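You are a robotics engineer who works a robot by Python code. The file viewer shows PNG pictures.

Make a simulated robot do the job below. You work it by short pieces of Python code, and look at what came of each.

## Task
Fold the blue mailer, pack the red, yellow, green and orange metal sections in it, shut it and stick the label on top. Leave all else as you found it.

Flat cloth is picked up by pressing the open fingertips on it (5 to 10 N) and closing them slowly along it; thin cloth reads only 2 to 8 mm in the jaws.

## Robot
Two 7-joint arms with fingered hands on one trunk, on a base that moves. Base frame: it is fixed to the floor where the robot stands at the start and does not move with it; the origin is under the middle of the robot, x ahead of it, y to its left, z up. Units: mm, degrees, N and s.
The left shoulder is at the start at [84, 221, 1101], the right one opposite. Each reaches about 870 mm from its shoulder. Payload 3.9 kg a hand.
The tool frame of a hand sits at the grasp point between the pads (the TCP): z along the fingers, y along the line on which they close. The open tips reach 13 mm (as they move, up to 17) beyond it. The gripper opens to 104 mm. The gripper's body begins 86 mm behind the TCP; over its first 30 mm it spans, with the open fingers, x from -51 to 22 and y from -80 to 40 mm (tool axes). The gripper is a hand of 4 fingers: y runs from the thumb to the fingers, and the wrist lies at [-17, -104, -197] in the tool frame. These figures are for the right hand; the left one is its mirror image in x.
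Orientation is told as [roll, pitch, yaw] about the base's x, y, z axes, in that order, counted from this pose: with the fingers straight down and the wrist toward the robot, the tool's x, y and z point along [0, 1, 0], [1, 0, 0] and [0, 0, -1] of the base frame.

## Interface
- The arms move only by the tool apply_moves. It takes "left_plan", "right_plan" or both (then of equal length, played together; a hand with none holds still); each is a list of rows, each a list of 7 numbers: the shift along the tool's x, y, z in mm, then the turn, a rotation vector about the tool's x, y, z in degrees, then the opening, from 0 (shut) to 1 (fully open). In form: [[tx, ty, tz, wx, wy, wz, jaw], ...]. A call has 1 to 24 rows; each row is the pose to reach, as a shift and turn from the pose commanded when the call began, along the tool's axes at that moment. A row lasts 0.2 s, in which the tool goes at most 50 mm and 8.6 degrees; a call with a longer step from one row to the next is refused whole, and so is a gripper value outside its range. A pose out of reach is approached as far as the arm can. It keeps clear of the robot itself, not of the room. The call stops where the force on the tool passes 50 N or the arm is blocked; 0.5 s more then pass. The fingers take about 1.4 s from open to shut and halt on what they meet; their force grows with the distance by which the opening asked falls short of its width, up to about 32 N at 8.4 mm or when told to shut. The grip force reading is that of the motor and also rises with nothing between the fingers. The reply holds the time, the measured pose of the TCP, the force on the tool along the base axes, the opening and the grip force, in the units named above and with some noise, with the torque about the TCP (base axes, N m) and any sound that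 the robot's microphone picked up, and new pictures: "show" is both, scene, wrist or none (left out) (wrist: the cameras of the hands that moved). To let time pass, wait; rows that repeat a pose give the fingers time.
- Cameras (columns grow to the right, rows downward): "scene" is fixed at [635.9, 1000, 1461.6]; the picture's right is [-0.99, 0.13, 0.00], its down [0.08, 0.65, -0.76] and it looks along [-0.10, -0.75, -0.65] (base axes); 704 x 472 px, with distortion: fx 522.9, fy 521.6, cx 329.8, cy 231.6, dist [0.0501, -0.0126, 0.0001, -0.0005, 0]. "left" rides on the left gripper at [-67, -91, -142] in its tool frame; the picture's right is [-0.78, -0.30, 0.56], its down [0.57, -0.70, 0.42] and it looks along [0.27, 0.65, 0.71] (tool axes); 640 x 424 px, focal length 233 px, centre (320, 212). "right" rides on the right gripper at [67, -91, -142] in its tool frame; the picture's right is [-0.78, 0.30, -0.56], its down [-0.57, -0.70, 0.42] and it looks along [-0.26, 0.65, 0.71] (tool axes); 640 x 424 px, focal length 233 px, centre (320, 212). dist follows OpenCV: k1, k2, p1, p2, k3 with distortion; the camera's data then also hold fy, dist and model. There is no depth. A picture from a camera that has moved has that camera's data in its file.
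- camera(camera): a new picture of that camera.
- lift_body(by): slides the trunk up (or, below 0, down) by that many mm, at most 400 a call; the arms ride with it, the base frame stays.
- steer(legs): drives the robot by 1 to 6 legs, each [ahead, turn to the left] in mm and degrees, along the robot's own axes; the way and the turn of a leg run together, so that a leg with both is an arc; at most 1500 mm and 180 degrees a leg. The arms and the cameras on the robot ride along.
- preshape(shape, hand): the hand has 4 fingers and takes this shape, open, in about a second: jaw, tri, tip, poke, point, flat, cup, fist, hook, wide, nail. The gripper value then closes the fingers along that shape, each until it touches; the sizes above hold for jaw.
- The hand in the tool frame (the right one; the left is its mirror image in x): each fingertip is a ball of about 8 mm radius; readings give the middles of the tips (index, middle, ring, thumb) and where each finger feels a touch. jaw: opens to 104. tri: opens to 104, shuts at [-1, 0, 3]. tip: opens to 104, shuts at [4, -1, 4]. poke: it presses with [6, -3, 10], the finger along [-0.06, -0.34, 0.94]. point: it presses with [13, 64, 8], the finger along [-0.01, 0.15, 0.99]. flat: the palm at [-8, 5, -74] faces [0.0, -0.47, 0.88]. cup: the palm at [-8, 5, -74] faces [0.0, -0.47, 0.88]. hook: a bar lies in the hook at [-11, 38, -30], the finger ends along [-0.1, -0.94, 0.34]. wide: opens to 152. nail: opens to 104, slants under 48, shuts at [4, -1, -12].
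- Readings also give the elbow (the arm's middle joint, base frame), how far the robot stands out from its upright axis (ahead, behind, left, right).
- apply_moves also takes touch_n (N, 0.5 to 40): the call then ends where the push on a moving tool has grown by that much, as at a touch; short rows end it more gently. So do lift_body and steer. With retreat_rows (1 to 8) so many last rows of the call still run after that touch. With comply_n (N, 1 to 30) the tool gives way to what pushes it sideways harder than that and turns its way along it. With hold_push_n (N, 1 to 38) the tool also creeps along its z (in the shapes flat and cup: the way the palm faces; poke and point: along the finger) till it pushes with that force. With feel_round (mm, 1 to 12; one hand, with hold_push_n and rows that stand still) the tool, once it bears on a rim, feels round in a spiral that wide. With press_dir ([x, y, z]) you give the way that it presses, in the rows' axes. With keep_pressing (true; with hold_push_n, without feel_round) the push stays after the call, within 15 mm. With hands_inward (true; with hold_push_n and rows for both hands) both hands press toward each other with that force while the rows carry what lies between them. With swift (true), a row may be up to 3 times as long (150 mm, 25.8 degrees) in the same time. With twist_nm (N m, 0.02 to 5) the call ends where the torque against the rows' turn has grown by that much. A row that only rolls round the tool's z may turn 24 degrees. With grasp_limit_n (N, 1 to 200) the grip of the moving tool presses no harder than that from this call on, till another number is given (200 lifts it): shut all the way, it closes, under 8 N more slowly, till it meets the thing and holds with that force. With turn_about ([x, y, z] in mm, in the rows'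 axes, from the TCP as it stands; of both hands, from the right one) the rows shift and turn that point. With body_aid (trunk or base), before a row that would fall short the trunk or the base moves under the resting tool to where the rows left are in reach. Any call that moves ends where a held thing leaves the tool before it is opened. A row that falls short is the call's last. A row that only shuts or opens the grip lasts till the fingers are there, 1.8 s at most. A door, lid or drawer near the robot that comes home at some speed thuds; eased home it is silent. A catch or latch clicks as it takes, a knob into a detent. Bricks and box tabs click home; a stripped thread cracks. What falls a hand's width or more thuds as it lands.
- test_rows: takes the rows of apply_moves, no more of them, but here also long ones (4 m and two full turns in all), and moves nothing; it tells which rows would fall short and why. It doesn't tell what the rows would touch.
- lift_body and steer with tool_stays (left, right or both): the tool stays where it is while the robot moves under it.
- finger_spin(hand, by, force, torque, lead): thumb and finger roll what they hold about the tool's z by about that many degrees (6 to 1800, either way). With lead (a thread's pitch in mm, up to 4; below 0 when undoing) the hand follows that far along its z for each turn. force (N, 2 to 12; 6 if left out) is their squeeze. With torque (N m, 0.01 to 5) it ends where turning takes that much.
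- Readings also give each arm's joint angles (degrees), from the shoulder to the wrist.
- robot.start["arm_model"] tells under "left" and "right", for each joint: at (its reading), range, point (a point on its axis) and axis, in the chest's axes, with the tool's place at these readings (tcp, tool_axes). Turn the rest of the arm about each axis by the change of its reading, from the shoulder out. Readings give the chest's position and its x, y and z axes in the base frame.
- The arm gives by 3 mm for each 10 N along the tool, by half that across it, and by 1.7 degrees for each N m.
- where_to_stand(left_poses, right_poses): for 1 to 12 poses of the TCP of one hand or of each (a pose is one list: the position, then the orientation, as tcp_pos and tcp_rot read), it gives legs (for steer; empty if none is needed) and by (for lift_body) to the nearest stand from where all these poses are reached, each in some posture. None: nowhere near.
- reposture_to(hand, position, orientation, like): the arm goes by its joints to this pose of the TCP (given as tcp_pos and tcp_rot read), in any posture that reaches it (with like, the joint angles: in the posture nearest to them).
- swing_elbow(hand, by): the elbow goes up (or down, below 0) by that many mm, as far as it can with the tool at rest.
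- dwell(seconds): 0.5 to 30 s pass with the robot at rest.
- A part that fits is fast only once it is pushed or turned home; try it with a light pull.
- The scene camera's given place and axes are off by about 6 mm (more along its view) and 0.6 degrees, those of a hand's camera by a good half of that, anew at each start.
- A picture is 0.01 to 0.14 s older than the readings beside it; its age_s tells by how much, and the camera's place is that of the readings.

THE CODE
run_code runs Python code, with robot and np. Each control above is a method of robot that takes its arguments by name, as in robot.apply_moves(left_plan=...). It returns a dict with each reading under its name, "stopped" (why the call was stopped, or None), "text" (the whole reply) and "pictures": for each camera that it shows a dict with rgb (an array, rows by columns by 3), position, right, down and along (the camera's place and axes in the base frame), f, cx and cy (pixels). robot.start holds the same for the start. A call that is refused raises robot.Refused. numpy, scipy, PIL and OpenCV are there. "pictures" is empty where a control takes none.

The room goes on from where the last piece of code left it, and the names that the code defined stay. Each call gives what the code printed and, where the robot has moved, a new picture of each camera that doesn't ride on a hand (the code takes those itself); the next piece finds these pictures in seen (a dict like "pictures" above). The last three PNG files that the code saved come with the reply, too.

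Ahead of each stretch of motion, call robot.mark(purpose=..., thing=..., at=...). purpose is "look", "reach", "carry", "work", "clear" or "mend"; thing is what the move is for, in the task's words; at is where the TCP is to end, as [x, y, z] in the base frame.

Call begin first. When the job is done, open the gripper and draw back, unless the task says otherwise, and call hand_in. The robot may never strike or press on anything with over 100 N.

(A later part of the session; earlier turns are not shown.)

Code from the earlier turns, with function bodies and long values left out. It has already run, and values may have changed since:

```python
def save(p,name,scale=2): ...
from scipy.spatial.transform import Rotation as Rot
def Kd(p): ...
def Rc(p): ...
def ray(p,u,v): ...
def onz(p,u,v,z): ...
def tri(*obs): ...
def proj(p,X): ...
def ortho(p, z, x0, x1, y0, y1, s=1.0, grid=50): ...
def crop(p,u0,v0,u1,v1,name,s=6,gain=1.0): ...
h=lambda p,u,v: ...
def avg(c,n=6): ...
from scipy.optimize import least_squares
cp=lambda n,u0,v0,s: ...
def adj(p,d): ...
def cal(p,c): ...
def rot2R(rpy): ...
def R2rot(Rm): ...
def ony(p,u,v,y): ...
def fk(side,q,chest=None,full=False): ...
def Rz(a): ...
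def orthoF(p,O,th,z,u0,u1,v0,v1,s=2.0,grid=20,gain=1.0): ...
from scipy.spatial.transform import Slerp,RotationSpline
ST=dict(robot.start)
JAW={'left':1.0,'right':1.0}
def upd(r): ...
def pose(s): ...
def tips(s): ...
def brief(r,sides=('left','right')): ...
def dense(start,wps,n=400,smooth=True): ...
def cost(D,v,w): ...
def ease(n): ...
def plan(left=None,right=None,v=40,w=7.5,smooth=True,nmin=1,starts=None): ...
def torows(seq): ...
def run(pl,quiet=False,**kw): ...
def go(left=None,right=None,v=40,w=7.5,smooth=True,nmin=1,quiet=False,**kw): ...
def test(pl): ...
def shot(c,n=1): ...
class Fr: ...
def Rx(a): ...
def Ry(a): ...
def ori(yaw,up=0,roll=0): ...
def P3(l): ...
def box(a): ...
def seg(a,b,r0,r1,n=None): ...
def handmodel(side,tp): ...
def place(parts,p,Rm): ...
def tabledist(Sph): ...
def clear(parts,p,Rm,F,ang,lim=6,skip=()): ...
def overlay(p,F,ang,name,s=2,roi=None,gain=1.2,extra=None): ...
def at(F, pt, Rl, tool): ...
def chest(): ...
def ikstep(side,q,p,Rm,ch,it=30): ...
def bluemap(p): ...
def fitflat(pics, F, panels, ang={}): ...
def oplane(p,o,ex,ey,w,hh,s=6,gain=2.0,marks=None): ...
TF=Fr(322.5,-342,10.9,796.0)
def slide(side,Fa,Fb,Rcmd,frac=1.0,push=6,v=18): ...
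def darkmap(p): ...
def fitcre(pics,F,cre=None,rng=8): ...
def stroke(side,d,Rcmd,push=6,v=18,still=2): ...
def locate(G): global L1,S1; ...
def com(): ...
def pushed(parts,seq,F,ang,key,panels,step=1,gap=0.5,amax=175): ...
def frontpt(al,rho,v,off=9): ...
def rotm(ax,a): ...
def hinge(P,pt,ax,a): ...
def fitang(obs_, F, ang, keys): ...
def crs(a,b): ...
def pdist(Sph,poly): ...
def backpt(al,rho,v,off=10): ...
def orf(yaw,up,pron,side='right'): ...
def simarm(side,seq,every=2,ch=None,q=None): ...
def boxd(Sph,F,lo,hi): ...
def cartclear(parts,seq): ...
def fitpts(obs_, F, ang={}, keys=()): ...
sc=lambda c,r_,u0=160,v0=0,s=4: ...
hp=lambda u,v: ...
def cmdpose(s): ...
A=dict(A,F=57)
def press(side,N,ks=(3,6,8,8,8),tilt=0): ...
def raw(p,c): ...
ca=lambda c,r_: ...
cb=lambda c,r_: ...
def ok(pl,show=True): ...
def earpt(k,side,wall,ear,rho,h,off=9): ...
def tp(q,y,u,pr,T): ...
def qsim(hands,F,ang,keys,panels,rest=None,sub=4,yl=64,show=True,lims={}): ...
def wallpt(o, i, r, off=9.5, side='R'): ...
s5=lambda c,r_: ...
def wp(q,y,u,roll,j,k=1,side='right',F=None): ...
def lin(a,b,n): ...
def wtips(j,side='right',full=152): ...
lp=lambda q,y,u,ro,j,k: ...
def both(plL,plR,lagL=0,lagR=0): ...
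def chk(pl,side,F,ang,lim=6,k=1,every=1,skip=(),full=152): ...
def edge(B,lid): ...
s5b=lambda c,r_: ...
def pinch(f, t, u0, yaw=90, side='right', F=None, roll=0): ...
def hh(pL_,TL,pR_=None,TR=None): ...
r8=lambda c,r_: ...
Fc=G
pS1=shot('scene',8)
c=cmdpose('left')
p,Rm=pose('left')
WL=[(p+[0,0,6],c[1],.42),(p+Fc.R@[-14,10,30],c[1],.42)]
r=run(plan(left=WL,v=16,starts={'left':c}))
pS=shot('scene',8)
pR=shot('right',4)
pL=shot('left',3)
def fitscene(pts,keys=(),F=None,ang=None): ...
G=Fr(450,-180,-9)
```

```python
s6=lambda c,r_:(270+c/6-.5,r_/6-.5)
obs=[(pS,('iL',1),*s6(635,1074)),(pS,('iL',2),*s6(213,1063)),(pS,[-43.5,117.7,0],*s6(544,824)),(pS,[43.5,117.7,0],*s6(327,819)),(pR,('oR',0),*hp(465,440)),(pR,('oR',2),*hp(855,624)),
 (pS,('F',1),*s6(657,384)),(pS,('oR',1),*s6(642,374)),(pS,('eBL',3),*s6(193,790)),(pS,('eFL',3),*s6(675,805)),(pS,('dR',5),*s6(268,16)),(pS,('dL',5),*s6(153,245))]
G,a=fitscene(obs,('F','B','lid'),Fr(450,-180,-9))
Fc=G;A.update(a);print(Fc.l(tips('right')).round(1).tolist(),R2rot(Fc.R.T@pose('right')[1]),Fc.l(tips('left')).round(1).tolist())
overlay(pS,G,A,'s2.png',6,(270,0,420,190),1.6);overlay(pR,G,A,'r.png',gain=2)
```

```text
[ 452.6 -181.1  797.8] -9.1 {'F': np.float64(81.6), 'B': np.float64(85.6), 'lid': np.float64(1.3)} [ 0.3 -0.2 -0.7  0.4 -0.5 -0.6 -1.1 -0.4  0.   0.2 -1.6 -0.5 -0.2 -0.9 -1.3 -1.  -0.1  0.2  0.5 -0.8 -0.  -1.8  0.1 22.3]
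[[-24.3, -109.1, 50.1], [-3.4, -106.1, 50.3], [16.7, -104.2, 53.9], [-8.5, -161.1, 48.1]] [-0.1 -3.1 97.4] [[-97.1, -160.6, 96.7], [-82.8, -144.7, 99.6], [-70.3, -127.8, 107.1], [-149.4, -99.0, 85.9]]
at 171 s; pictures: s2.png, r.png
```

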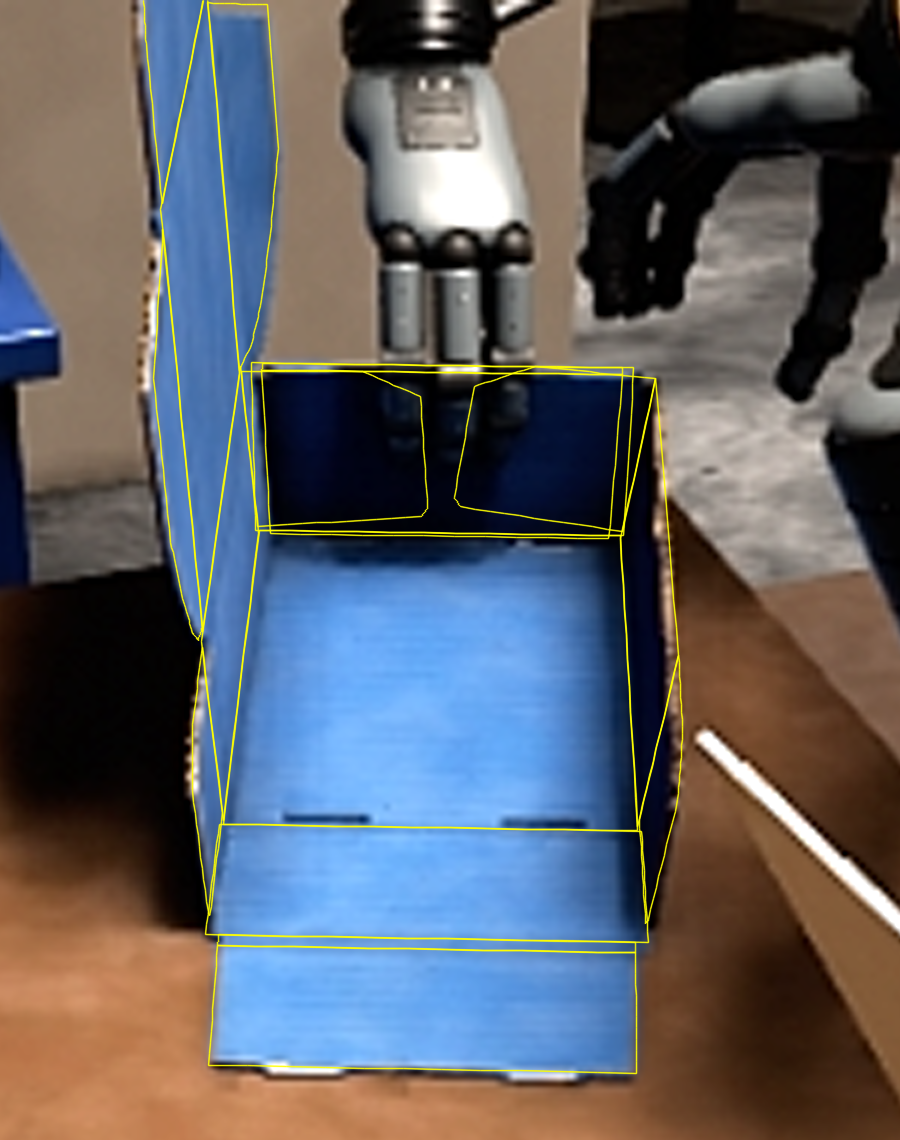

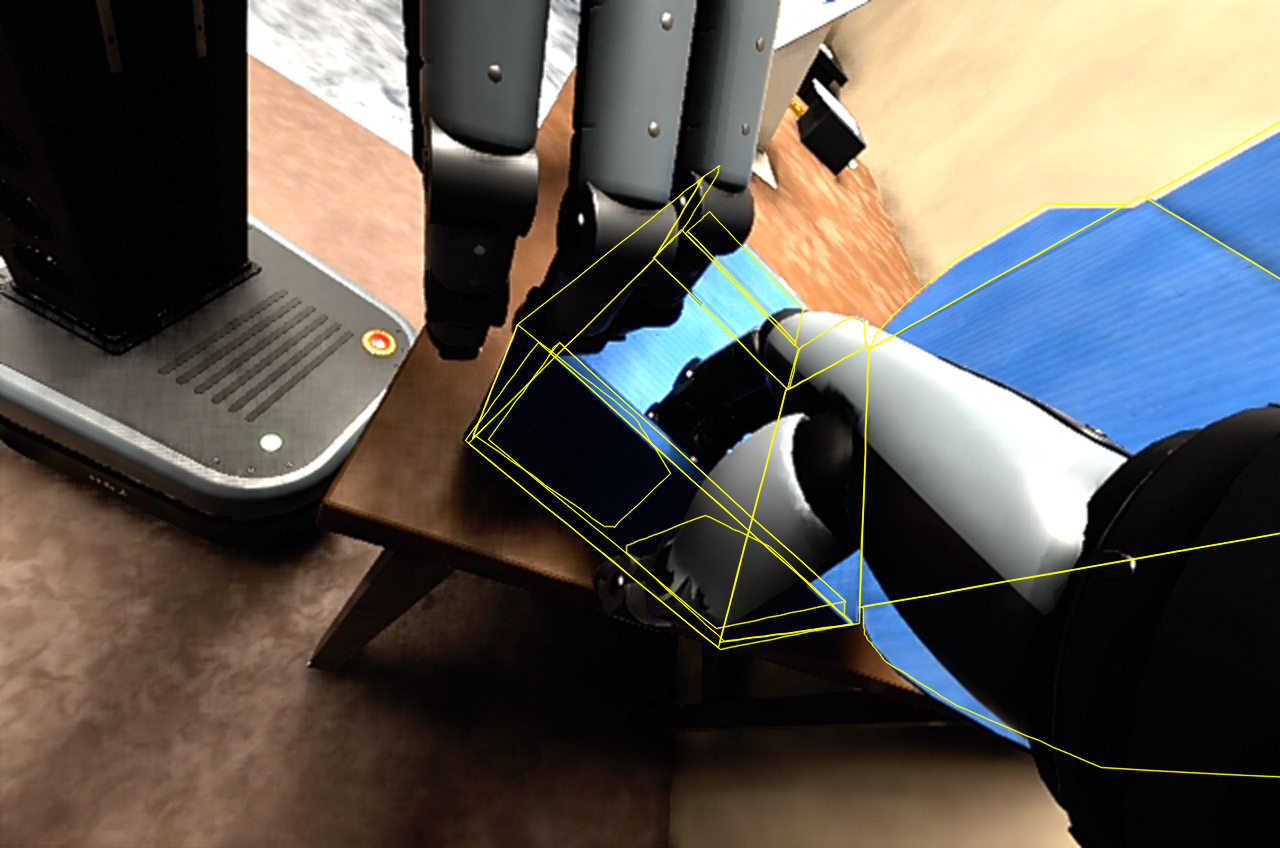

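```python
A.update(F=83,B=86,lid=1,eFL=0,eBL=0)
Fn=Fr(456,-172,8)
def two(ix,th,beta,F,side='left'):
    # pose from index and thumb tip places (u,v) and index height; hand rolled by beta toward the right
    d=np.hypot(ix[0]-th[0],ix[1]-th[1])
    def res(x):
        T=wtips(np.clip(x[1],0,1),side);Rl=ori(x[0],0,-beta);q=Rl@(T[3]-T[0]);return [q[0]-(th[0]-ix[0]),q[1]-(th[1]-ix[1])]
    x=least_squares(res,[0,np.clip((d-16)/152,.02,.98)],bounds=([-60,0],[60,1])).x
    return (*at(F,ix,ori(x[0],0,-beta),wtips(x[1],side)[0]),float(x[1]))
print(ori(0,0,-45).round(2))
EL=[two((62,216,54),(-103,186),45,Fn),two((80,215,52),(-84,185),45,Fn),two((99,213,51),(-66,182),45,Fn),two((99,186,51),(-67,181),45,Fn),two((80,181,50),(-83,182),45,Fn),
    two((59,174,50),(-61,174),45,Fn),two((43,161,50),(-45,162),45,Fn),two((33,144,50),(-35,146),45,Fn),two((32,122,50),(-34,124),45,Fn),two((32,100,50),(-34,102),45,Fn),two((32,84,50),(-34,86),45,Fn)]
print([round(w[2],2) for w in EL],[R2rot(Fn.R.T@w[1]).round().tolist() for w in EL])
plE=plan(left=EL[1:],v=10,starts={'left':EL[0]})
def qsimj(seq,side,F,ang,keys,panels,rest,**kw):
    a=dict(ang)
    for i in range(1,len(seq)):
        H=handmodel(side,wtips((seq[i][2]+seq[i-1][2])/2,side))
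        a,rest=qsim([(H,seq[i-1:i+1])],F,a,keys,panels,rest=rest,sub=3,**kw)
    return a,rest
a_,r_=qsimj(plE['left'],'left',Fn,A,['eFL','eBL'],['eFL','eBL','dL','B','F','lid','oL','iL','base'],dict(eFL=0,eBL=0))
print(r_)
```

```text
[[ 0.   1.   0. ]
 [ 0.7  0.  -0.7]
 [-0.7  0.  -0.7]]
[1.0, 0.99, 1.0, 0.99, 0.97, 0.68, 0.47, 0.34, 0.33, 0.33, 0.33] [[-45.0, 0.0, 14.0], [-45.0, 0.0, 14.0], [-45.0, 0.0, 14.0], [-45.0, 0.0, 6.0], [-45.0, 0.0, 3.0], [-45.0, 0.0, 4.0], [-45.0, 0.0, 5.0], [-45.0, 0.0, 5.0], [-45.0, 0.0, 5.0], [-45.0, 0.0, 5.0], [-45.0, 0.0, 5.0]]
1 eFL=10 eBL=0 | 0thumb-eFL | tab 11 
1 eFL=14 eBL=0 | 0thumb-eFL | tab 11 
1 eFL=21 eBL=0 | 0thumb-eFL | tab 10 
1 eFL=27 eBL=0 | 0thumb-eFL | tab 9 
1 eFL=31 eBL=0 | 0thumb-eFL | tab 9 
1 eFL=33 eBL=1 | 0index-eBL 0thumb-eFL | tab 9 
1 eFL=29 eBL=9 | 0index-eBL 0thumb-eFL | tab 9 
1 eFL=24 eBL=17 | 0index-eBL 0thumb-eFL | tab 9 
1 eFL=27 eBL=21 | 0thumb-eFL | tab 13 
1 eFL=31 eBL=0 | 0thumb-eFL | tab 14 
1 eFL=46 eBL=0 | 0thumb-eFL | tab 14 
1 eFL=60 eBL=0 | 0thumb-eFL | tab 15 
1 eFL=72 eBL=0 | 0thumb-eFL | tab 16 
1 eFL=83 eBL=0 | 0thumb-eFL | tab 16 
1 eFL=94 eBL=0 | 0thumb-eFL | tab 16 
1 eFL=105 eBL=0 | 0thumb-eFL | tab 17 
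1 eFL=115 eBL=0 | 0thumb-eFL | tab 17 
1 eFL=124 eBL=0 | 0thumb-eFL | tab 17 
1 eFL=130 eBL=0 | 0thumb-eFL | tab 17 
1 eFL=132 eBL=0 | 0thumb-eFL | tab 17 
{'eFL': 69, 'eBL': 0}
at 171 s; pictures: none, as the robot has not moved
```

```python
def fine(seq,k=4):
    out=[seq[0]]
    for a_,b_ in zip(seq[:-1],seq[1:]):
        S_=Slerp([0,1],Rot.from_matrix([a_[1],b_[1]]))
        out+=[(a_[0]*(1-f)+b_[0]*f,S_(f).as_matrix(),a_[2]*(1-f)+b_[2]*f) for f in np.arange(1,k+1)/k]
    return out
import io,contextlib
def qsimj(seq,side,F,ang,keys,panels,rest,k=4,**kw):
    a=dict(ang);s=fine(seq,k)
    for i in range(1,len(s)):
        H=handmodel(side,wtips(s[i][2],side))
        a,rest=qsim([(H,s[i-1:i+1])],F,a,keys,panels,rest=rest,sub=1,show=(i%k==0),**kw)
    return a,rest
a_,r_=qsimj(plE['left'],'left',Fn,A,['eFL','eBL'],['eFL','eBL','dL','B','F','lid','oL','iL','base'],dict(eFL=0,eBL=0),k=6)
print(r_)
STAND=[np.array([[320,286,796],[196,684,796],[331,724,1050],[463,328,1060.]]),np.array([[503,340,798],[379,738,798],[196,684,798],[320,286,798.]])]
def standclear(side,seq,q=None,tp=None):
    q=ST[side+'_joint angles'] if q is None else q;o=[]
    for p,Rm,j in seq:
        q,e,pts=ikstep(side,q,p,Rm,chest())
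        S_=np.r_[np.concatenate(list(place(handmodel(side,wtips(j,side) if tp is None else tp),p,Rm).values())),seg(pts[2],pts[3],60,62),seg(pts[3],pts[5],58,50),seg(pts[5],pts[6],55,50)]
        o.append(min(pdist(S_,P_).min() for P_ in STAND))
    return np.round(o).astype(int).tolist()
WL=[lp((-85,-110,135),-42,8,5,.5,2),lp((-60,20,150),-22,5,-12,.75,2)]+[(*at(Fn,(20,170,135),ori(2,2,-36),wtips(.95,'left')[0]),.95),(*at(Fn,(56,217,85),ori(13,0,-44),wtips(1,'left')[0]),1.)]
plL=plan(left=WL+EL[:1],v=38);print(len(plL['left']),ok(plL),ok(plan(left=WL+EL,v=38)));chk(plL,'left',Fn,A,12,0)
print(standclear('left',plL['left']+EL));simarm('left',plL['left']+EL,3);
```

```text
1 eFL=10 eBL=0 | 0thumb-eFL | tab 11 
1 eFL=14 eBL=0 | 0thumb-eFL | tab 11 
1 eFL=21 eBL=0 | 0thumb-eFL | tab 10 
1 eFL=27 eBL=0 | 0thumb-eFL | tab 9 
1 eFL=31 eBL=0 | 0thumb-eFL | tab 9 
1 eFL=33 eBL=1 | 0index-eBL 0thumb-eFL | tab 9 
1 eFL=29 eBL=9 | 0index-eBL 0thumb-eFL | tab 9 
1 eFL=25 eBL=17 | 0index-eBL 0thumb-eFL | tab 8 
1 eFL=29 eBL=26 | 0index-eBL 0thumb-eFL | tab 11 
1 eFL=36 eBL=36 | 0index-eBL 0thumb-eFL | tab 13 
1 eFL=50 eBL=50 | 0index-eBL 0thumb-eFL | tab 15 
1 eFL=62 eBL=63 | 0index-eBL 0thumb-eFL | tab 16 
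1 eFL=73 eBL=75 | 0index-eBL 0thumb-eFL | tab 16 
1 eFL=83 eBL=85 | 0index-eBL 0thumb-eFL | tab 16 
1 eFL=94 eBL=96 | 0index-eBL 0thumb-eFL | tab 16 
1 eFL=105 eBL=107 | 0index-eBL 0thumb-eFL | tab 17 
1 eFL=115 eBL=116 | 0index-eBL 0thumb-eFL | tab 17 
1 eFL=124 eBL=125 | 0index-eBL 0thumb-eFL | tab 17 
1 eFL=130 eBL=131 | 0index-eBL 0thumb-eFL | tab 17 
1 eFL=132 eBL=133 | 0index-eBL 0thumb-eFL | tab 17 
{'eFL': 69, 'eBL': 69}
left hand would fall short: row 9, 10, 11, 12, 13, 14, 15, 16 (row 9: the arm would meet the robot's body; short by 6.0 mm and 2.0 degrees; another posture of the arm reaches the last pose; with body_aid the robot looks for a place from which the rows are in reach)
left hand would fall short: row 9, 10, 11, 12, 13, 14, 15 (row 9: the arm would meet the robot's body; short by 14.0 mm and 4.0 degrees; another posture of the arm reaches the last pose; with body_aid the robot looks for a place from which the rows are in reach)
17 False False
0 j0.42 [-144. -133.   97.] [-176.  -60.   87.] 
1 j0.44 [-149. -128.  107.] [-182.  -53.   96.] 
2 j0.49 [-156. -115.  126.] [-193.  -33.  115.] 
3 j0.56 [-144.  -91.  138.] [-194.   -3.  126.] 
4 j0.63 [-124.  -61.  148.] [-189.   29.  134.] 
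5 j0.70 [-102.  -30.  154.] [-183.   62.  140.] 
6 j0.76 [-82.  -0. 158.] [-178.   88.  144.] 
7 j0.79 [-65.  26. 159.] [-174.  106.  142.] 
8 j0.82 [-48.  54. 158.] [-169.  123.  140.] 
9 j0.85 [-31.  83. 155.] [-164.  140.  136.] 
10 j0.88 [-14. 112. 151.] [-157.  155.  132.] 
11 j0.91 [  2. 140. 145.] [-150.  167.  128.] 
12 j0.94 [ 17. 165. 137.] [-142.  175.  123.] 
13 j0.97 [ 36. 193. 120.] [-127.  186.  108.] 
14 j0.99 [ 54. 215.  91.] [-112.  191.   81.] 
15 j1.00 [ 60. 217.  66.] [-105.  188.   56.] thumb-eFL:-0
16 j1.00 [ 62. 216.  54.] [-103.  186.   44.] ring-table:12 ring-iL:10 thumb-eFL:-6
[141, 137, 125, 99, 71, 49, 42, 45, 55, 75, 105, 138, 171, 184, 174, 164, 161, 161, 151, 140, 120, 127, 132, 137, 140, 144, 146, 147]
0 [ 314. -287.  894.] q [ 65.  -1. -87. 107.  15. -83.  68.] e 0 elb [ 330.  138. 1026.] wr [ 219. -190. 1071.]
3 [ 299. -238.  933.] q [ 61.   6. -81. 122.  18. -90.  71.] e 0 elb [ 333.  180. 1014.] wr [ 219. -134. 1114.]
6 [ 325. -141.  947.] q [ 47.  24. -73. 139.  16. -91.  79.] e 0 elb [303. 284. 979.] wr [ 248.  -29. 1124.]
8 [338. -94. 941.] q [ 36.  32. -72. 144.   6. -89.  86.] e 10 elb [257. 335. 956.] wr [ 250.   20. 1103.]
9 [346. -71. 937.] q [ 26.  34. -69. 144.   0. -87.  86.] e 26 elb [216. 352. 936.] wr [ 255.   40. 1084.]
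10 [354. -49. 930.] q [ 16.  34. -64. 144.  -6. -85.  84.] e 34 elb [167. 360. 916.] wr [ 256.   61. 1067.]
11 [362. -29. 923.] q [  6.  33. -60. 144. -10. -81.  83.] e 36 elb [118. 359. 902.] wr [ 254.   78. 1053.]
12 [371. -12. 915.] q [ -2.  31. -56. 144. -14. -78.  84.] e 30 elb [ 77. 352. 894.] wr [ 251.   92. 1044.]
13 [385.   7. 897.] q [ -8.  32. -52. 144. -17. -70.  88.] e 12 elb [ 43. 357. 898.] wr [ 250.  112. 1030.]
15 [408.  21. 844.] q [-16.  31. -49. 135. -23. -55.  96.] e 0 elb [  5. 350. 901.] wr [255. 122. 972.]
18 [428.  22. 830.] q [-13.  29. -47. 131. -21. -53.  97.] e 0 elb [ 18. 345. 896.] wr [274. 122. 957.]
21 [430.   4. 829.] q [ -7.  35. -47. 131.  -8. -49.  90.] e 0 elb [ 52. 371. 905.] wr [298. 131. 956.]
24 [434. -23. 844.] q [ -4.  30. -50. 130. -11. -54.  92.] e 0 elb [ 67. 347. 892.] wr [299. 102. 971.]
27 [442. -83. 844.] q [  1.  20. -55. 122. -16. -58.  94.] e 0 elb [ 95. 298. 875.] wr [307.  42. 971.]
at 171 s; pictures: scene
```

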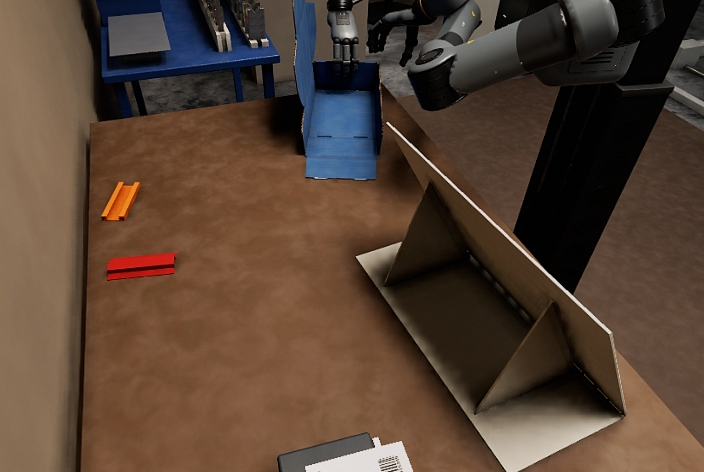

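```python
Fn=Fr(512,-160,8)
def mkEL(Fn): return [two((52,216,56),(-113,186),45,Fn),two((78,216,52),(-86,184),45,Fn),two((100,214,51),(-65,181),45,Fn),two((99,186,51),(-67,180),45,Fn),two((80,180,50),(-83,181),45,Fn),
    two((60,173,50),(-62,173),45,Fn),two((44,160,50),(-46,161),45,Fn),two((33,143,50),(-35,145),45,Fn),two((32,122,50),(-34,124),45,Fn),two((32,100,50),(-34,102),45,Fn),two((32,84,50),(-34,86),45,Fn)]
EL=mkEL(Fn)
ln=lambda q,y,u,ro,j,k=0: wp(q,y,u,ro,j,k,'left',Fn)
WL=[ln((-150,-95,135),-55,8,5,.5),ln((-60,30,150),-35,6,-14,.72),ln((15,170,135),-2,3,-36,.95),ln((47,216,88),13,0,-44,1)]
plL=plan(left=WL+EL[:1],v=38);print(len(plL['left']),ok(plL),ok(plan(left=WL+EL,v=38)));chk(plL,'left',Fn,A,12,0)
print(standclear('left',plL['left']+EL));simarm('left',plL['left']+EL,3);
g0=(*at(Fc,(-10,-121.5,52),ori(90,2,0),[0,0,0]),.24);g1=(g0[0],g0[1],0.)
g2=(*at(Fn,(-10,-121.5,52),ori(90,2,0),[0,0,0]),0.)
print(ok(plan(right=[g0,g1,g2])));simarm('right',[g0,g2],1);print(TF.l(Fn.w(np.array([[-83,-126,0],[83,-126,0.]]))).round())
```

```text
17 True True
0 j0.42 [-201. -137.   97.] [-233.  -64.   87.] 
1 j0.43 [-192. -131.  105.] [-226.  -57.   95.] 
2 j0.46 [-173. -117.  122.] [-211.  -40.  111.] 
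3 j0.50 [-148.  -93.  136.] [-193.  -12.  124.] 
4 j0.56 [-122.  -63.  141.] [-180.   20.  128.] 
5 j0.62 [-99. -31. 145.] [-170.   53.  130.] 
6 j0.68 [-77.   3. 148.] [-161.   86.  132.] 
7 j0.73 [-56.  36. 151.] [-154.  115.  135.] 
8 j0.78 [-40.  62. 152.] [-153.  133.  134.] 
9 j0.82 [-25.  91. 151.] [-151.  151.  131.] 
10 j0.86 [-11. 120. 147.] [-150.  167.  127.] 
11 j0.91 [  3. 148. 142.] [-147.  181.  123.] 
12 j0.95 [ 16. 172. 134.] [-143.  188.  118.] 
13 j0.97 [ 32. 195. 117.] [-132.  192.  103.] 
14 j1.00 [ 45. 213.  93.] [-120.  191.   83.] 
15 j1.00 [ 51. 216.  69.] [-115.  188.   59.] thumb-eFL:8
16 j1.00 [ 52. 216.  56.] [-113.  186.   46.] thumb-eFL:1
[141, 133, 116, 89, 58, 41, 39, 46, 56, 71, 89, 108, 125, 132, 127, 121, 118, 118, 100, 87, 71, 77, 82, 84, 87, 88, 89, 89]
0 [ 314. -287.  894.] q [ 65.  -1. -87. 107.  15. -83.  68.] e 0 elb [ 330.  138. 1026.] wr [ 219. -190. 1071.]
3 [ 354. -232.  931.] q [ 63.  10. -78. 118.  20. -86.  66.] e 0 elb [ 343.  194. 1028.] wr [ 265. -136. 1112.]
6 [ 391. -127.  940.] q [ 48.  30. -68. 134.  21. -82.  72.] e 0 elb [308. 312. 998.] wr [ 309.  -17. 1116.]
9 [409. -48. 933.] q [ 31.  44. -60. 143.  14. -75.  83.] e 0 elb [233. 389. 975.] wr [ 310.   71. 1094.]
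11 [419.  -6. 919.] q [ 18.  48. -54. 144.   6. -69.  91.] e 6 elb [172. 418. 963.] wr [ 304.  113. 1065.]
12 [425.   9. 911.] q [ 12.  49. -52. 144.   2. -67.  96.] e 0 elb [147. 422. 957.] wr [ 299.  125. 1054.]
15 [454.  31. 846.] q [  0.  42. -51. 132. -15. -56. 110.] e 0 elb [ 90. 402. 926.] wr [302. 132. 975.]
18 [482.  33. 830.] q [  3.  40. -50. 126. -14. -53. 111.] e 0 elb [103. 393. 921.] wr [327. 132. 957.]
21 [486.  15. 829.] q [  9.  45. -51. 124.  -2. -45. 104.] e 0 elb [133. 410. 940.] wr [354. 142. 956.]
24 [490. -12. 844.] q [ 12.  40. -53. 124.  -3. -51. 104.] e 0 elb [149. 389. 929.] wr [355. 113. 971.]
27 [498. -71. 844.] q [ 17.  30. -58. 117.  -7. -55. 106.] e 0 elb [178. 341. 910.] wr [363.  54. 971.]
True
0 [ 424. -300.  850.] q [ 42. 102. -61. 121. 133. -47. -73.] e 0 elb [ 130. -503. 1215.] wr [ 423. -412. 1043.]
1 [ 519. -282.  850.] q [ 51.  77. -59.  95. 126. -69. -81.] e 0 elb [ 225. -475. 1144.] wr [ 551. -390. 1043.]
[[131.  21.   2.]
 [297.  13.   2.]]
at 171 s; pictures: scene
```

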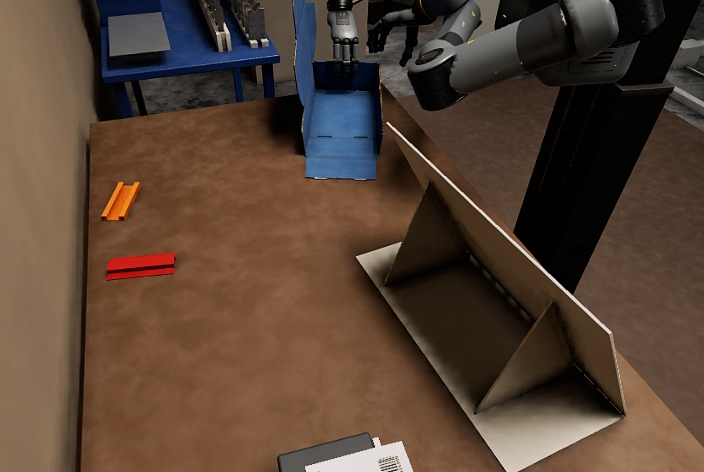

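```python
Fn=Fr(511,-164,8);EL=mkEL(Fn)
WL=[ln((-165,-95,138),-55,8,5,.5),ln((-60,30,150),-35,6,-14,.72),ln((18,168,132),-4,3,-36,.95),ln((47,216,90),13,0,-44,1)]
plL=plan(left=WL,v=38)
g2=(*at(Fn,(-10,-121.5,52),ori(90,2,0),[0,0,0]),0.)
s0=(*pose('right'),JAW['right'])
pr=plan(right=[(g0[0],g0[1],.1)],v=8,nmin=2)['right']+[g1,g1]
pr+=plan(right=[g2],v=14,w=3,starts={'right':g1})['right'][1:]
pr+=[(g2[0]-[0,0,3],g2[1],0.),(g2[0]-[0,0,6],g2[1],0.)]
pl=both(plL,{'right':pr},lagL=3);print(len(pl['left']),len(pr),ok(pl))
print([hh(a_,wtips(a_[2],'left'),b_,wtips(max(b_[2],.06)))[0][0] for a_,b_ in zip(pl['left'],pl['right'])])
assert ok(pl)
robot.mark(purpose='carry',thing='blue mailer',at=g2[0].tolist())
r=run(pl,grasp_limit_n=60)
pS=shot('scene',4); pR=shot('right',3);pL=shot('left',3)
print(Fn.l(tips('right')).round(1).tolist(),Fn.l(tips('left')).round(1).tolist())
overlay(pS,Fn,A,'s.png',5,(240,0,460,200),1.6);overlay(pR,Fn,A,'r.png',gain=1.6);overlay(pL,Fn,A,'l.png',gain=1.4)
```

```text
19 16 True
[23, 26, 27, 27, 22, 18, 25, 39, 56, 84, 113, 139, 167, 196, 224, 248, 268, 280, 277]
t 176.4 stopped: None
  left [447.3, 28.9, 869.6] [-43.9, -0.2, 21.0] F [-0.7, -0.4, 0.0] M [0.02, -0.03, 0.01] w 150.6 gf 0.0 elb [91.5, 401.2, 928.8] q [0.6, 42.2, -50.2, 135.3, -12.7, -59.5, 107.2]
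  right [518.4, -286.2, 849.1] [0.1, -2.2, 98.0] F [-2.5, -1.6, 10.7] M [0.06, 0.08, 0.07] w 12.4 gf 32.0 elb [226.4, -476.7, 1141.1] q [50.4, 76.8, -58.5, 93.5, 125.8, -69.6, -81.9]
  * right_touch : [[8.2, 7.6, 1.7], [-11.4, 6.9, 2.5], [-29.8, 7.1, 0.4], [0.4, -1.9, 0.3]]
  * left joints allow a turn about the tool's z of : [350.0, -70.0]
  * right joints allow a turn about the tool's z of : [50.0, -120.0]
[[-17.7, -108.6, 47.9], [1.2, -109.6, 49.4], [20.0, -110.1, 52.1], [-10.6, -129.1, 51.2]] [[44.1, 217.0, 92.7], [41.0, 235.1, 73.4], [36.6, 256.0, 59.0], [-120.8, 190.4, 82.2]]
at 176 s; pictures: scene, s.png, r.png, l.png
```

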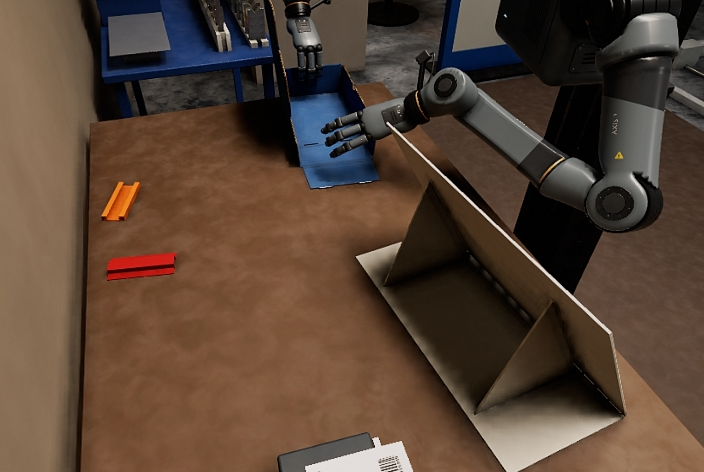

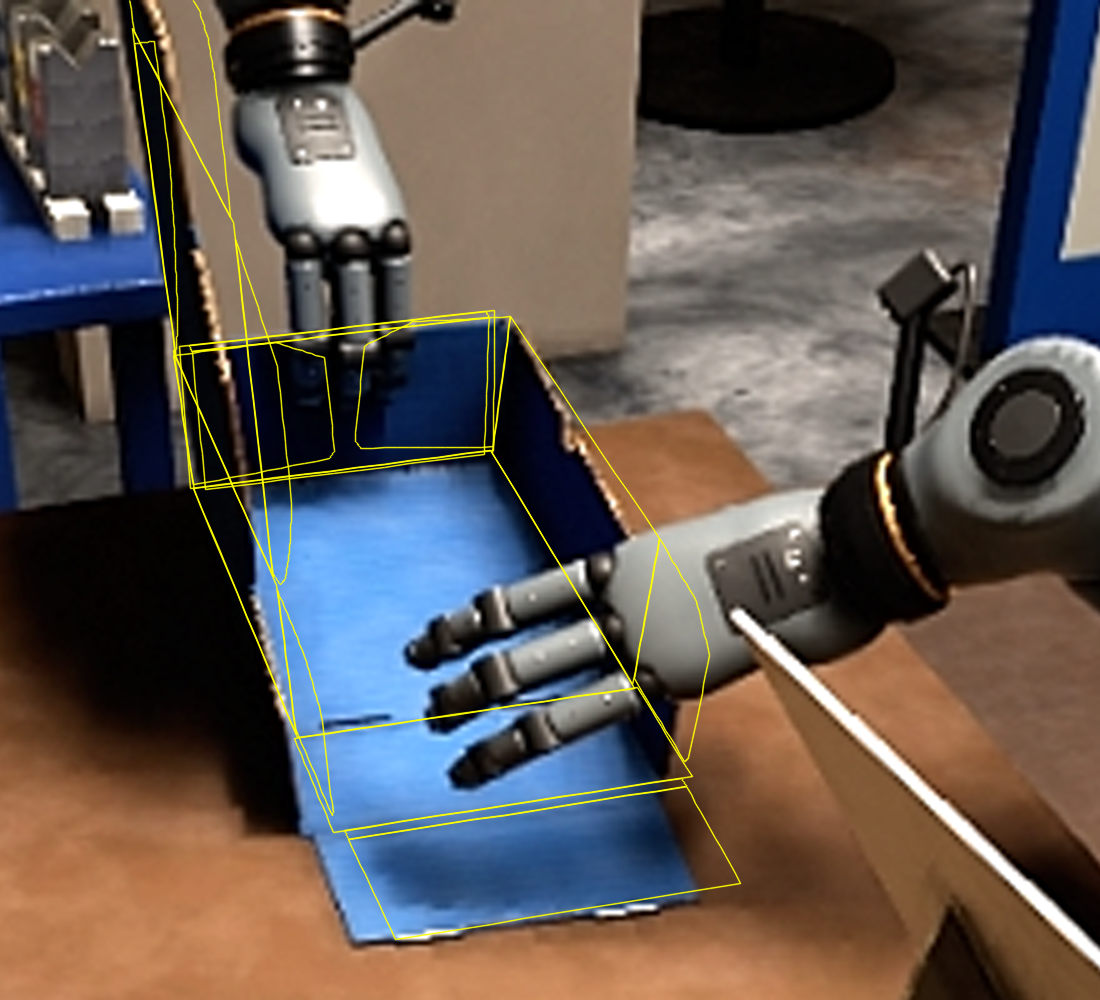

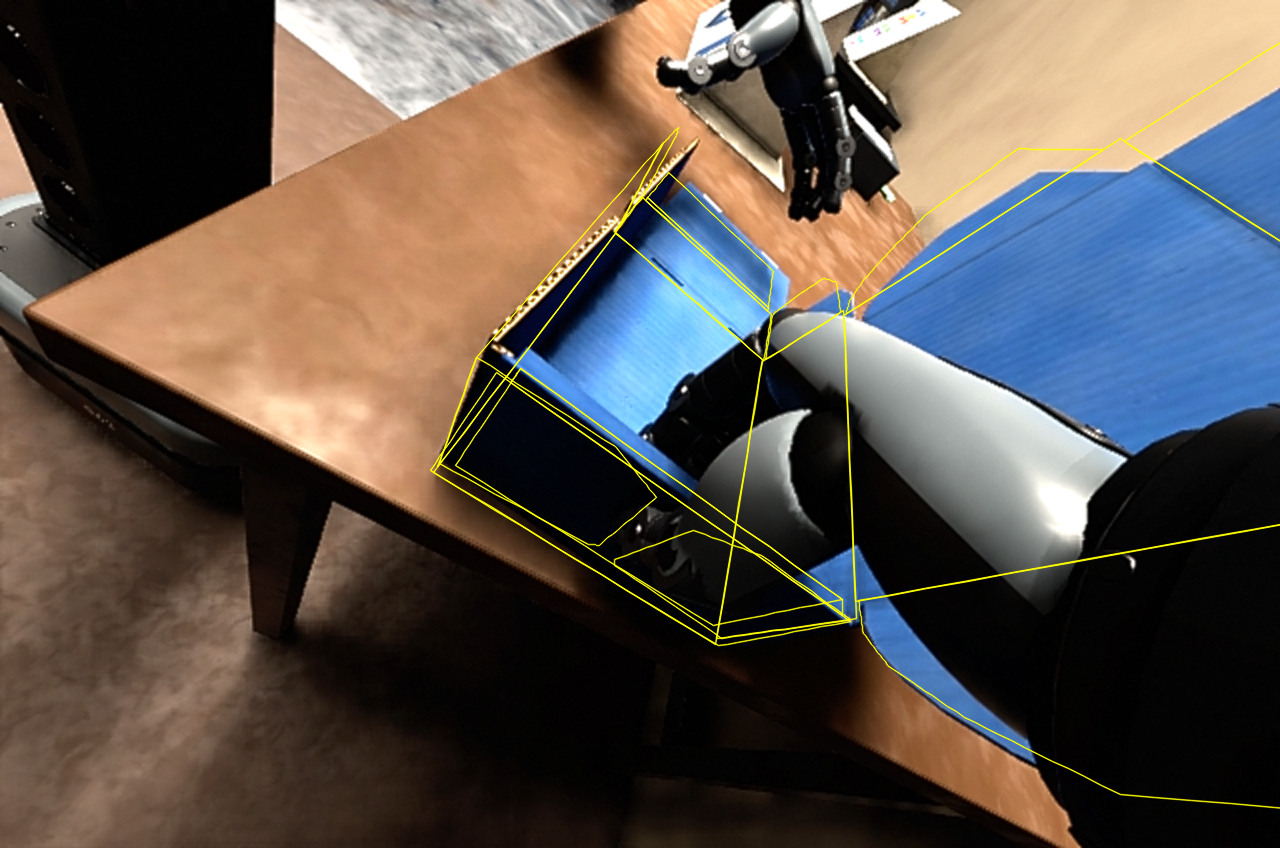

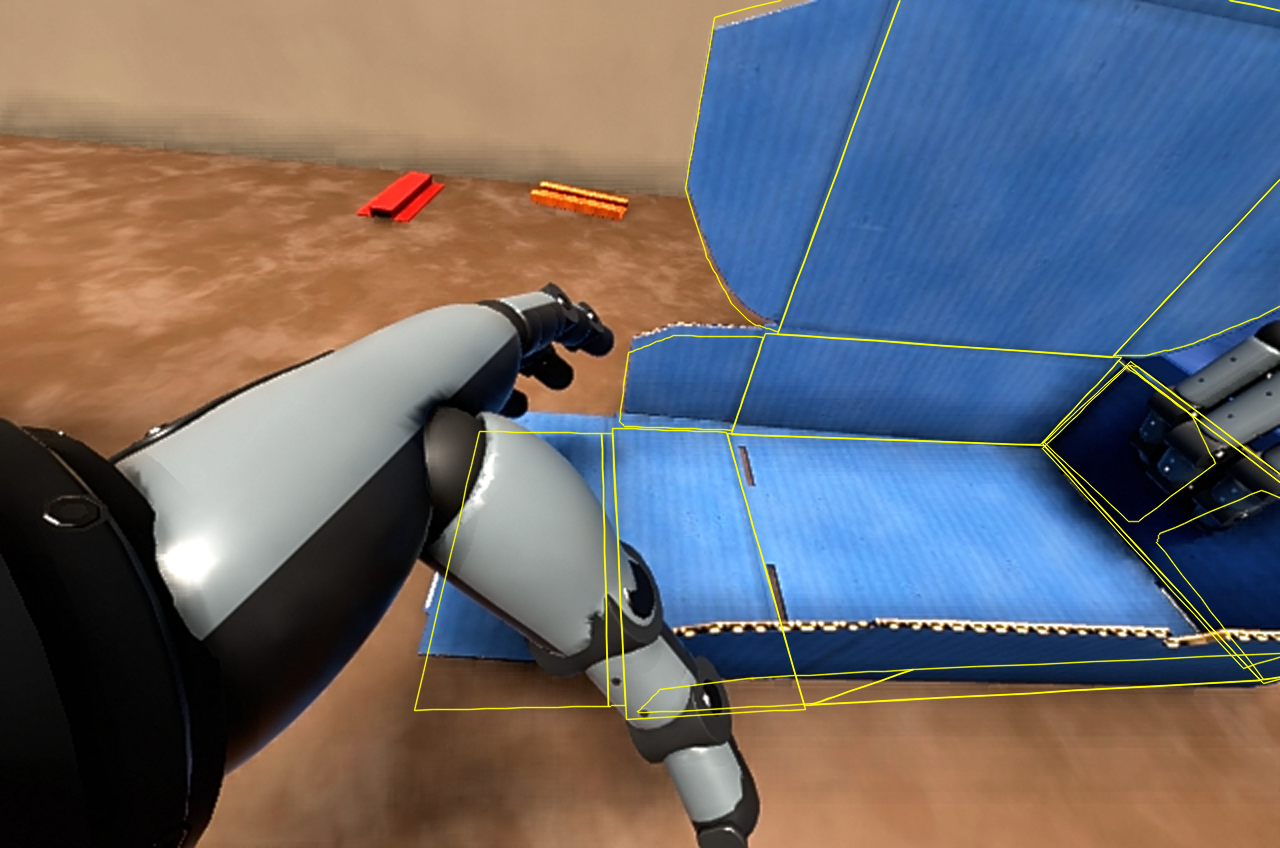

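```python
PRO=pL
obs=[(pS,('iL',1),*s5(697,897)),(pS,('iL',2),*s5(352,942)),(pS,[43.5,117.7,0],*s5(354,720)),(pL,[43.5,117.7,0],*hp(746,466)),(pL,[-43.5,117.7,0],*hp(778,592)),(pL,('iL',1),*hp(419,653)),(pL,('eBL',3),*hp(633,338)),
 (pR,('oR',0),*hp(437,469)),(pR,('F',1),*hp(492,342)),(pR,[-43.5,117.7,0],*hp(667,272)),(pR,('iL',1),*hp(690,182)),(pL,('dL',5),*hp(716,27)),(pL,('base',3),*hp(1040,443)),(pR,('oR',1),*hp(510,355)),(pR,('eFL',3),*hp(698,140))]
G,a=fitscene(obs,('F','B','lid','oR'),Fn)
Fc=G;A.update(a);print(Fc.l(tips('right')).round(1).tolist(),Fc.l(tips('left')).round(1).tolist())
overlay(pL,G,A,'l.png',gain=1.4);crop(pL,540,260,640,345,'l2.png',10,3)
```

```text
[ 517.1 -161.8  797.8] 5.1 {'F': np.float64(84.1), 'B': np.float64(88.8), 'lid': np.float64(-4.3), 'oR': np.float64(92.5)} [ 0.   0.1 -1.4  0.3 -1.2  0.2  0.3 -1.7  0.2  0.4 -1.8  0.2 -0.7  0.4  0.5 -4.5 -0.8  3.3 -1.8  2.5 -2.5  1.6 -0.3 -6.   3.2  0.9  0.3  0.2 -1.9  4.4]
[[-18.4, -111.0, 47.9], [0.6, -111.0, 49.4], [19.4, -110.5, 52.1], [-10.2, -131.1, 51.2]] [[26.6, 217.4, 92.7], [22.6, 235.3, 73.4], [17.0, 255.9, 59.0], [-136.7, 182.3, 82.2]]
at 176 s; pictures: l.png, l2.png
```

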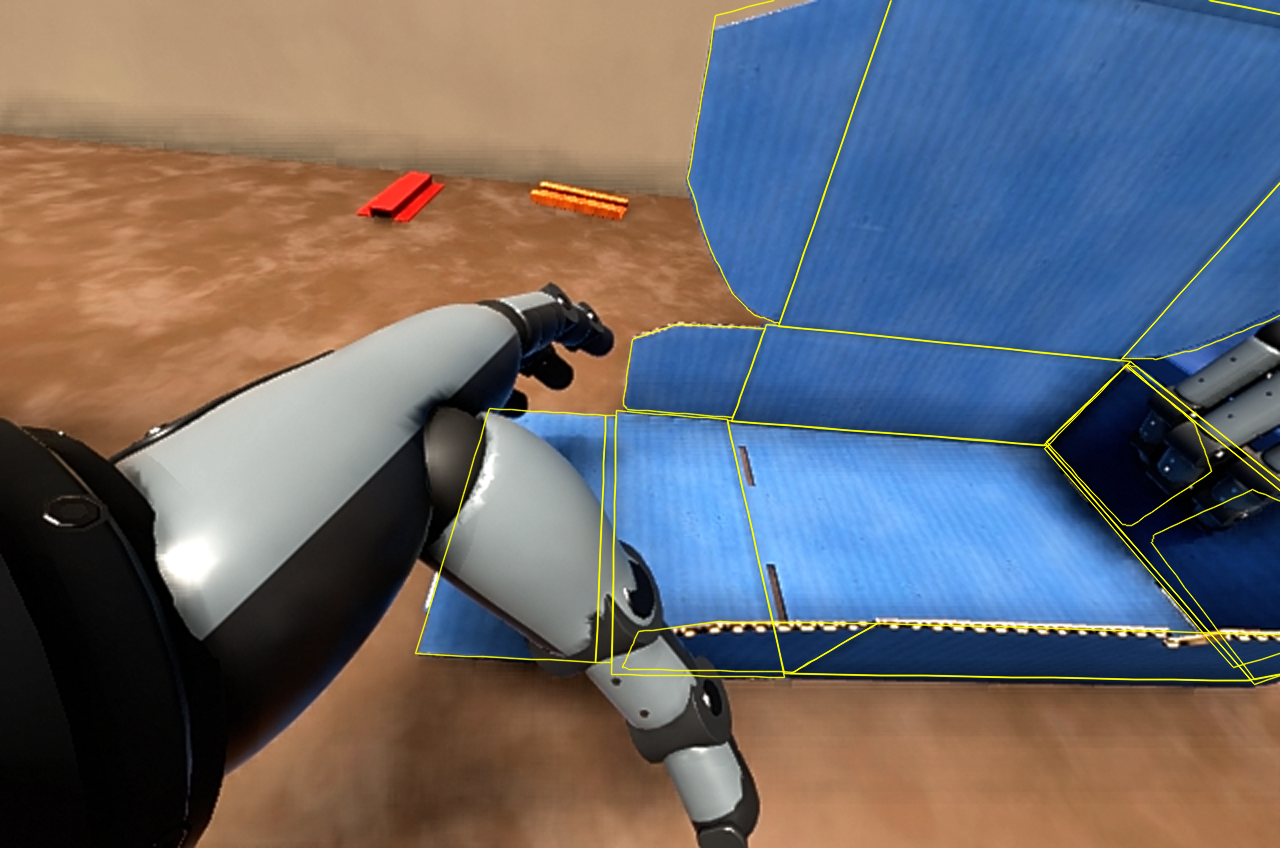

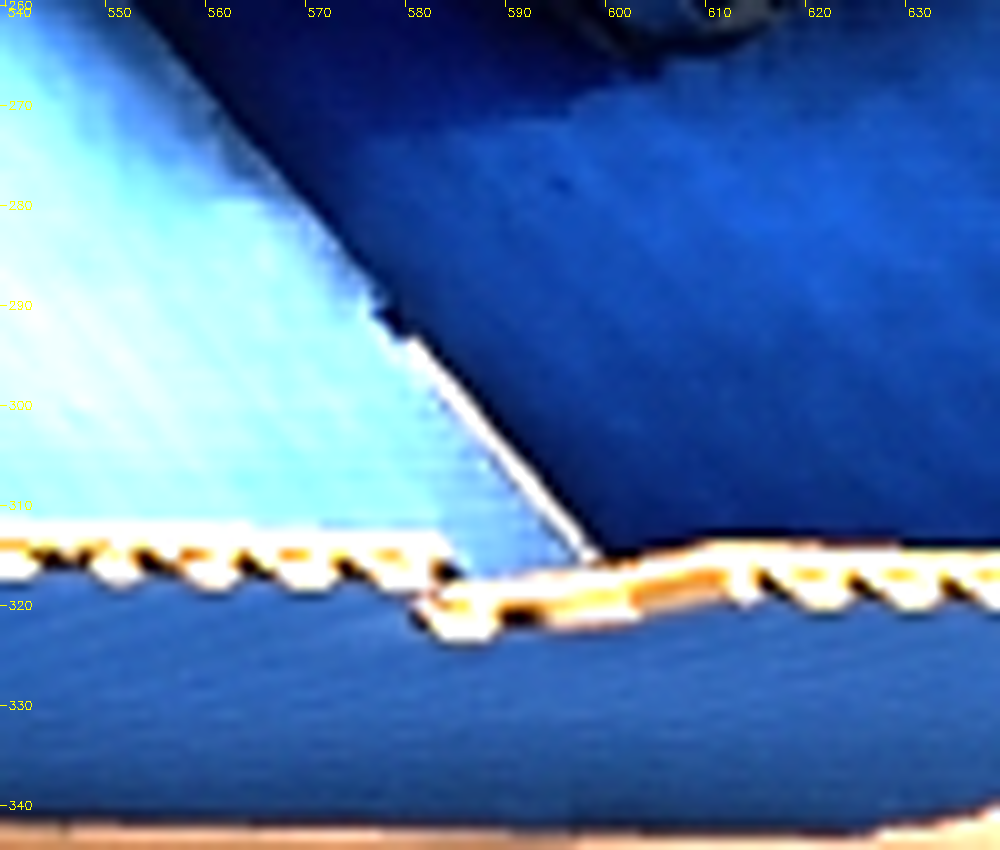

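```python
import inspect
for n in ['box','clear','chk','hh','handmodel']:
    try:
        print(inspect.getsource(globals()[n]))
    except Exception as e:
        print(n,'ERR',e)
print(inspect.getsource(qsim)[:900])
PS=shot('scene',3);overlay(PS,Fc,A,'a.png',s=5,roi=(240,0,480,190),gain=1.1)
PL=shot('left',2);overlay(PL,Fc,A,'b.png',s=2)
PR=shot('right',2);save(PR,'c.png',2)
```

```text
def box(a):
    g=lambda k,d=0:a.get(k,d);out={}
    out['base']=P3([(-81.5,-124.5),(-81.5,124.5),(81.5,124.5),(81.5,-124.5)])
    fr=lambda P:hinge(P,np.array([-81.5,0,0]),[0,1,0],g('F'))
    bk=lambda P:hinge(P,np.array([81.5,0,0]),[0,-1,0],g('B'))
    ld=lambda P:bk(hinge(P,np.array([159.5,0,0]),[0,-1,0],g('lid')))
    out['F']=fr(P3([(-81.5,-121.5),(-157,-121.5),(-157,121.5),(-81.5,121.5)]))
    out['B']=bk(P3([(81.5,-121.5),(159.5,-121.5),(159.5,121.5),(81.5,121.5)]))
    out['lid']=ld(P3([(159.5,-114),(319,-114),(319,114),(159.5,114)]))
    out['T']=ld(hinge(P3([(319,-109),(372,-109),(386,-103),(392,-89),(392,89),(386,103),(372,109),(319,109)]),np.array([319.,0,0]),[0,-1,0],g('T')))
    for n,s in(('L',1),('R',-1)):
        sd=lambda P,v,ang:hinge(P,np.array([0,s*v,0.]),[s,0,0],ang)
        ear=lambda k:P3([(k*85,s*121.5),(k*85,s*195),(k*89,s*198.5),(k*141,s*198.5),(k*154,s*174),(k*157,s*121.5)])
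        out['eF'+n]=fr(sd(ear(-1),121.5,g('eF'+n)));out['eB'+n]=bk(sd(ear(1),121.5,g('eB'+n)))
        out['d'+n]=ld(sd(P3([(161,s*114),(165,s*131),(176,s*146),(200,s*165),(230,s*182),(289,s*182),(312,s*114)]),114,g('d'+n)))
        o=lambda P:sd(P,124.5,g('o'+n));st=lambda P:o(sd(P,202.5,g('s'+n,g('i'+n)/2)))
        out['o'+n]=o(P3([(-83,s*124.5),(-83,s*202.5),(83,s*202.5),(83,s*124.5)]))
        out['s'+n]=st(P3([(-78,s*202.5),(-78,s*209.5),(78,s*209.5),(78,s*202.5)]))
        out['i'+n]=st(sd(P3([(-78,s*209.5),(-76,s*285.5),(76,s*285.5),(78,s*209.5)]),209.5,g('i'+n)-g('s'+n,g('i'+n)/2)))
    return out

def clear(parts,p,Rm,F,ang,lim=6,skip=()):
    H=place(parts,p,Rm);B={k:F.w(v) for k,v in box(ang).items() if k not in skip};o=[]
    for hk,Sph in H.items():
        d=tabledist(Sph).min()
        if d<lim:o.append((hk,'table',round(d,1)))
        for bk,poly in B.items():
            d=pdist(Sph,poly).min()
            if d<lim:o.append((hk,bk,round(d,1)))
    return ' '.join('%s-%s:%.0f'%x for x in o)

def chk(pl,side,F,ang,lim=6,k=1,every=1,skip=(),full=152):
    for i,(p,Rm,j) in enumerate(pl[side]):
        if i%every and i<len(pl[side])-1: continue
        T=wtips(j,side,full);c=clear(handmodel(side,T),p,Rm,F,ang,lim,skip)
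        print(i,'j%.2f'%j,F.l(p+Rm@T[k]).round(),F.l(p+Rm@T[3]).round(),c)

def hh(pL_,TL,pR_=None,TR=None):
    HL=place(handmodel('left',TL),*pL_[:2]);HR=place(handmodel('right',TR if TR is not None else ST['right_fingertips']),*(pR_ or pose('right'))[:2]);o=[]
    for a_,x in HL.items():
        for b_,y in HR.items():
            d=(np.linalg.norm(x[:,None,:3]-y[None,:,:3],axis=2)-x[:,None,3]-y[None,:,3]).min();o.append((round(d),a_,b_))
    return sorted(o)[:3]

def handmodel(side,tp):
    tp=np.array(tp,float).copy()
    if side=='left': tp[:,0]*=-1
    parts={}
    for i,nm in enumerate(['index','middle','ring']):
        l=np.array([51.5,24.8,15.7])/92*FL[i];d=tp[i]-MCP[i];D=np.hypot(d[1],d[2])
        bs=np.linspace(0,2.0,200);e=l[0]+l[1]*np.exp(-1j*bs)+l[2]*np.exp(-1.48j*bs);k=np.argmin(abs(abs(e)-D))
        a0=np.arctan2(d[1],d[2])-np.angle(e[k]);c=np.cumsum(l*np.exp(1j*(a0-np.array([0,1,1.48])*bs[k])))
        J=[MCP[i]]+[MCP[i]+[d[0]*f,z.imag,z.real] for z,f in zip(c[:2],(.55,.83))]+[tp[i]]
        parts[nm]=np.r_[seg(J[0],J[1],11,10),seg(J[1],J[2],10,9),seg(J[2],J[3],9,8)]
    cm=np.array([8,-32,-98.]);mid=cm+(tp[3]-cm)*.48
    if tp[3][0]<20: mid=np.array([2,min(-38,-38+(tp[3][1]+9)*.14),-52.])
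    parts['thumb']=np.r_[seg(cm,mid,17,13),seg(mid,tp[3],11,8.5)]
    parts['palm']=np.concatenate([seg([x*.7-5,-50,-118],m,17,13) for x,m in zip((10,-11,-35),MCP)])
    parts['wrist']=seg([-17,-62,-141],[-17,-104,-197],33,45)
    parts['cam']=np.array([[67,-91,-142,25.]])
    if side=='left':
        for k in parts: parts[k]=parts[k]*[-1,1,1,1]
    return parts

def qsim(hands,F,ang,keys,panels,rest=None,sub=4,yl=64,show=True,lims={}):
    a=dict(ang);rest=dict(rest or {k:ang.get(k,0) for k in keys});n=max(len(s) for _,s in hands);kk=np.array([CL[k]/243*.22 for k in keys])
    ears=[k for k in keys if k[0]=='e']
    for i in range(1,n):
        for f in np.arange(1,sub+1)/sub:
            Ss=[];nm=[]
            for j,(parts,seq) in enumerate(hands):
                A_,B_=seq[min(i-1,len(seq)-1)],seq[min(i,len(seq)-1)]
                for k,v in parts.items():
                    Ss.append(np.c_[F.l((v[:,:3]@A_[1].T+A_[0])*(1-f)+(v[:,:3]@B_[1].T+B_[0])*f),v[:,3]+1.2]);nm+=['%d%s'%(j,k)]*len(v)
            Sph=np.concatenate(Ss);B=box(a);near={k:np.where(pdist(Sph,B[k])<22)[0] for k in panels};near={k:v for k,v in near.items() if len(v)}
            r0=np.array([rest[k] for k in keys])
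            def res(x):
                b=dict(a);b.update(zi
at 176 s; pictures: a.png, b.png, c.png
```

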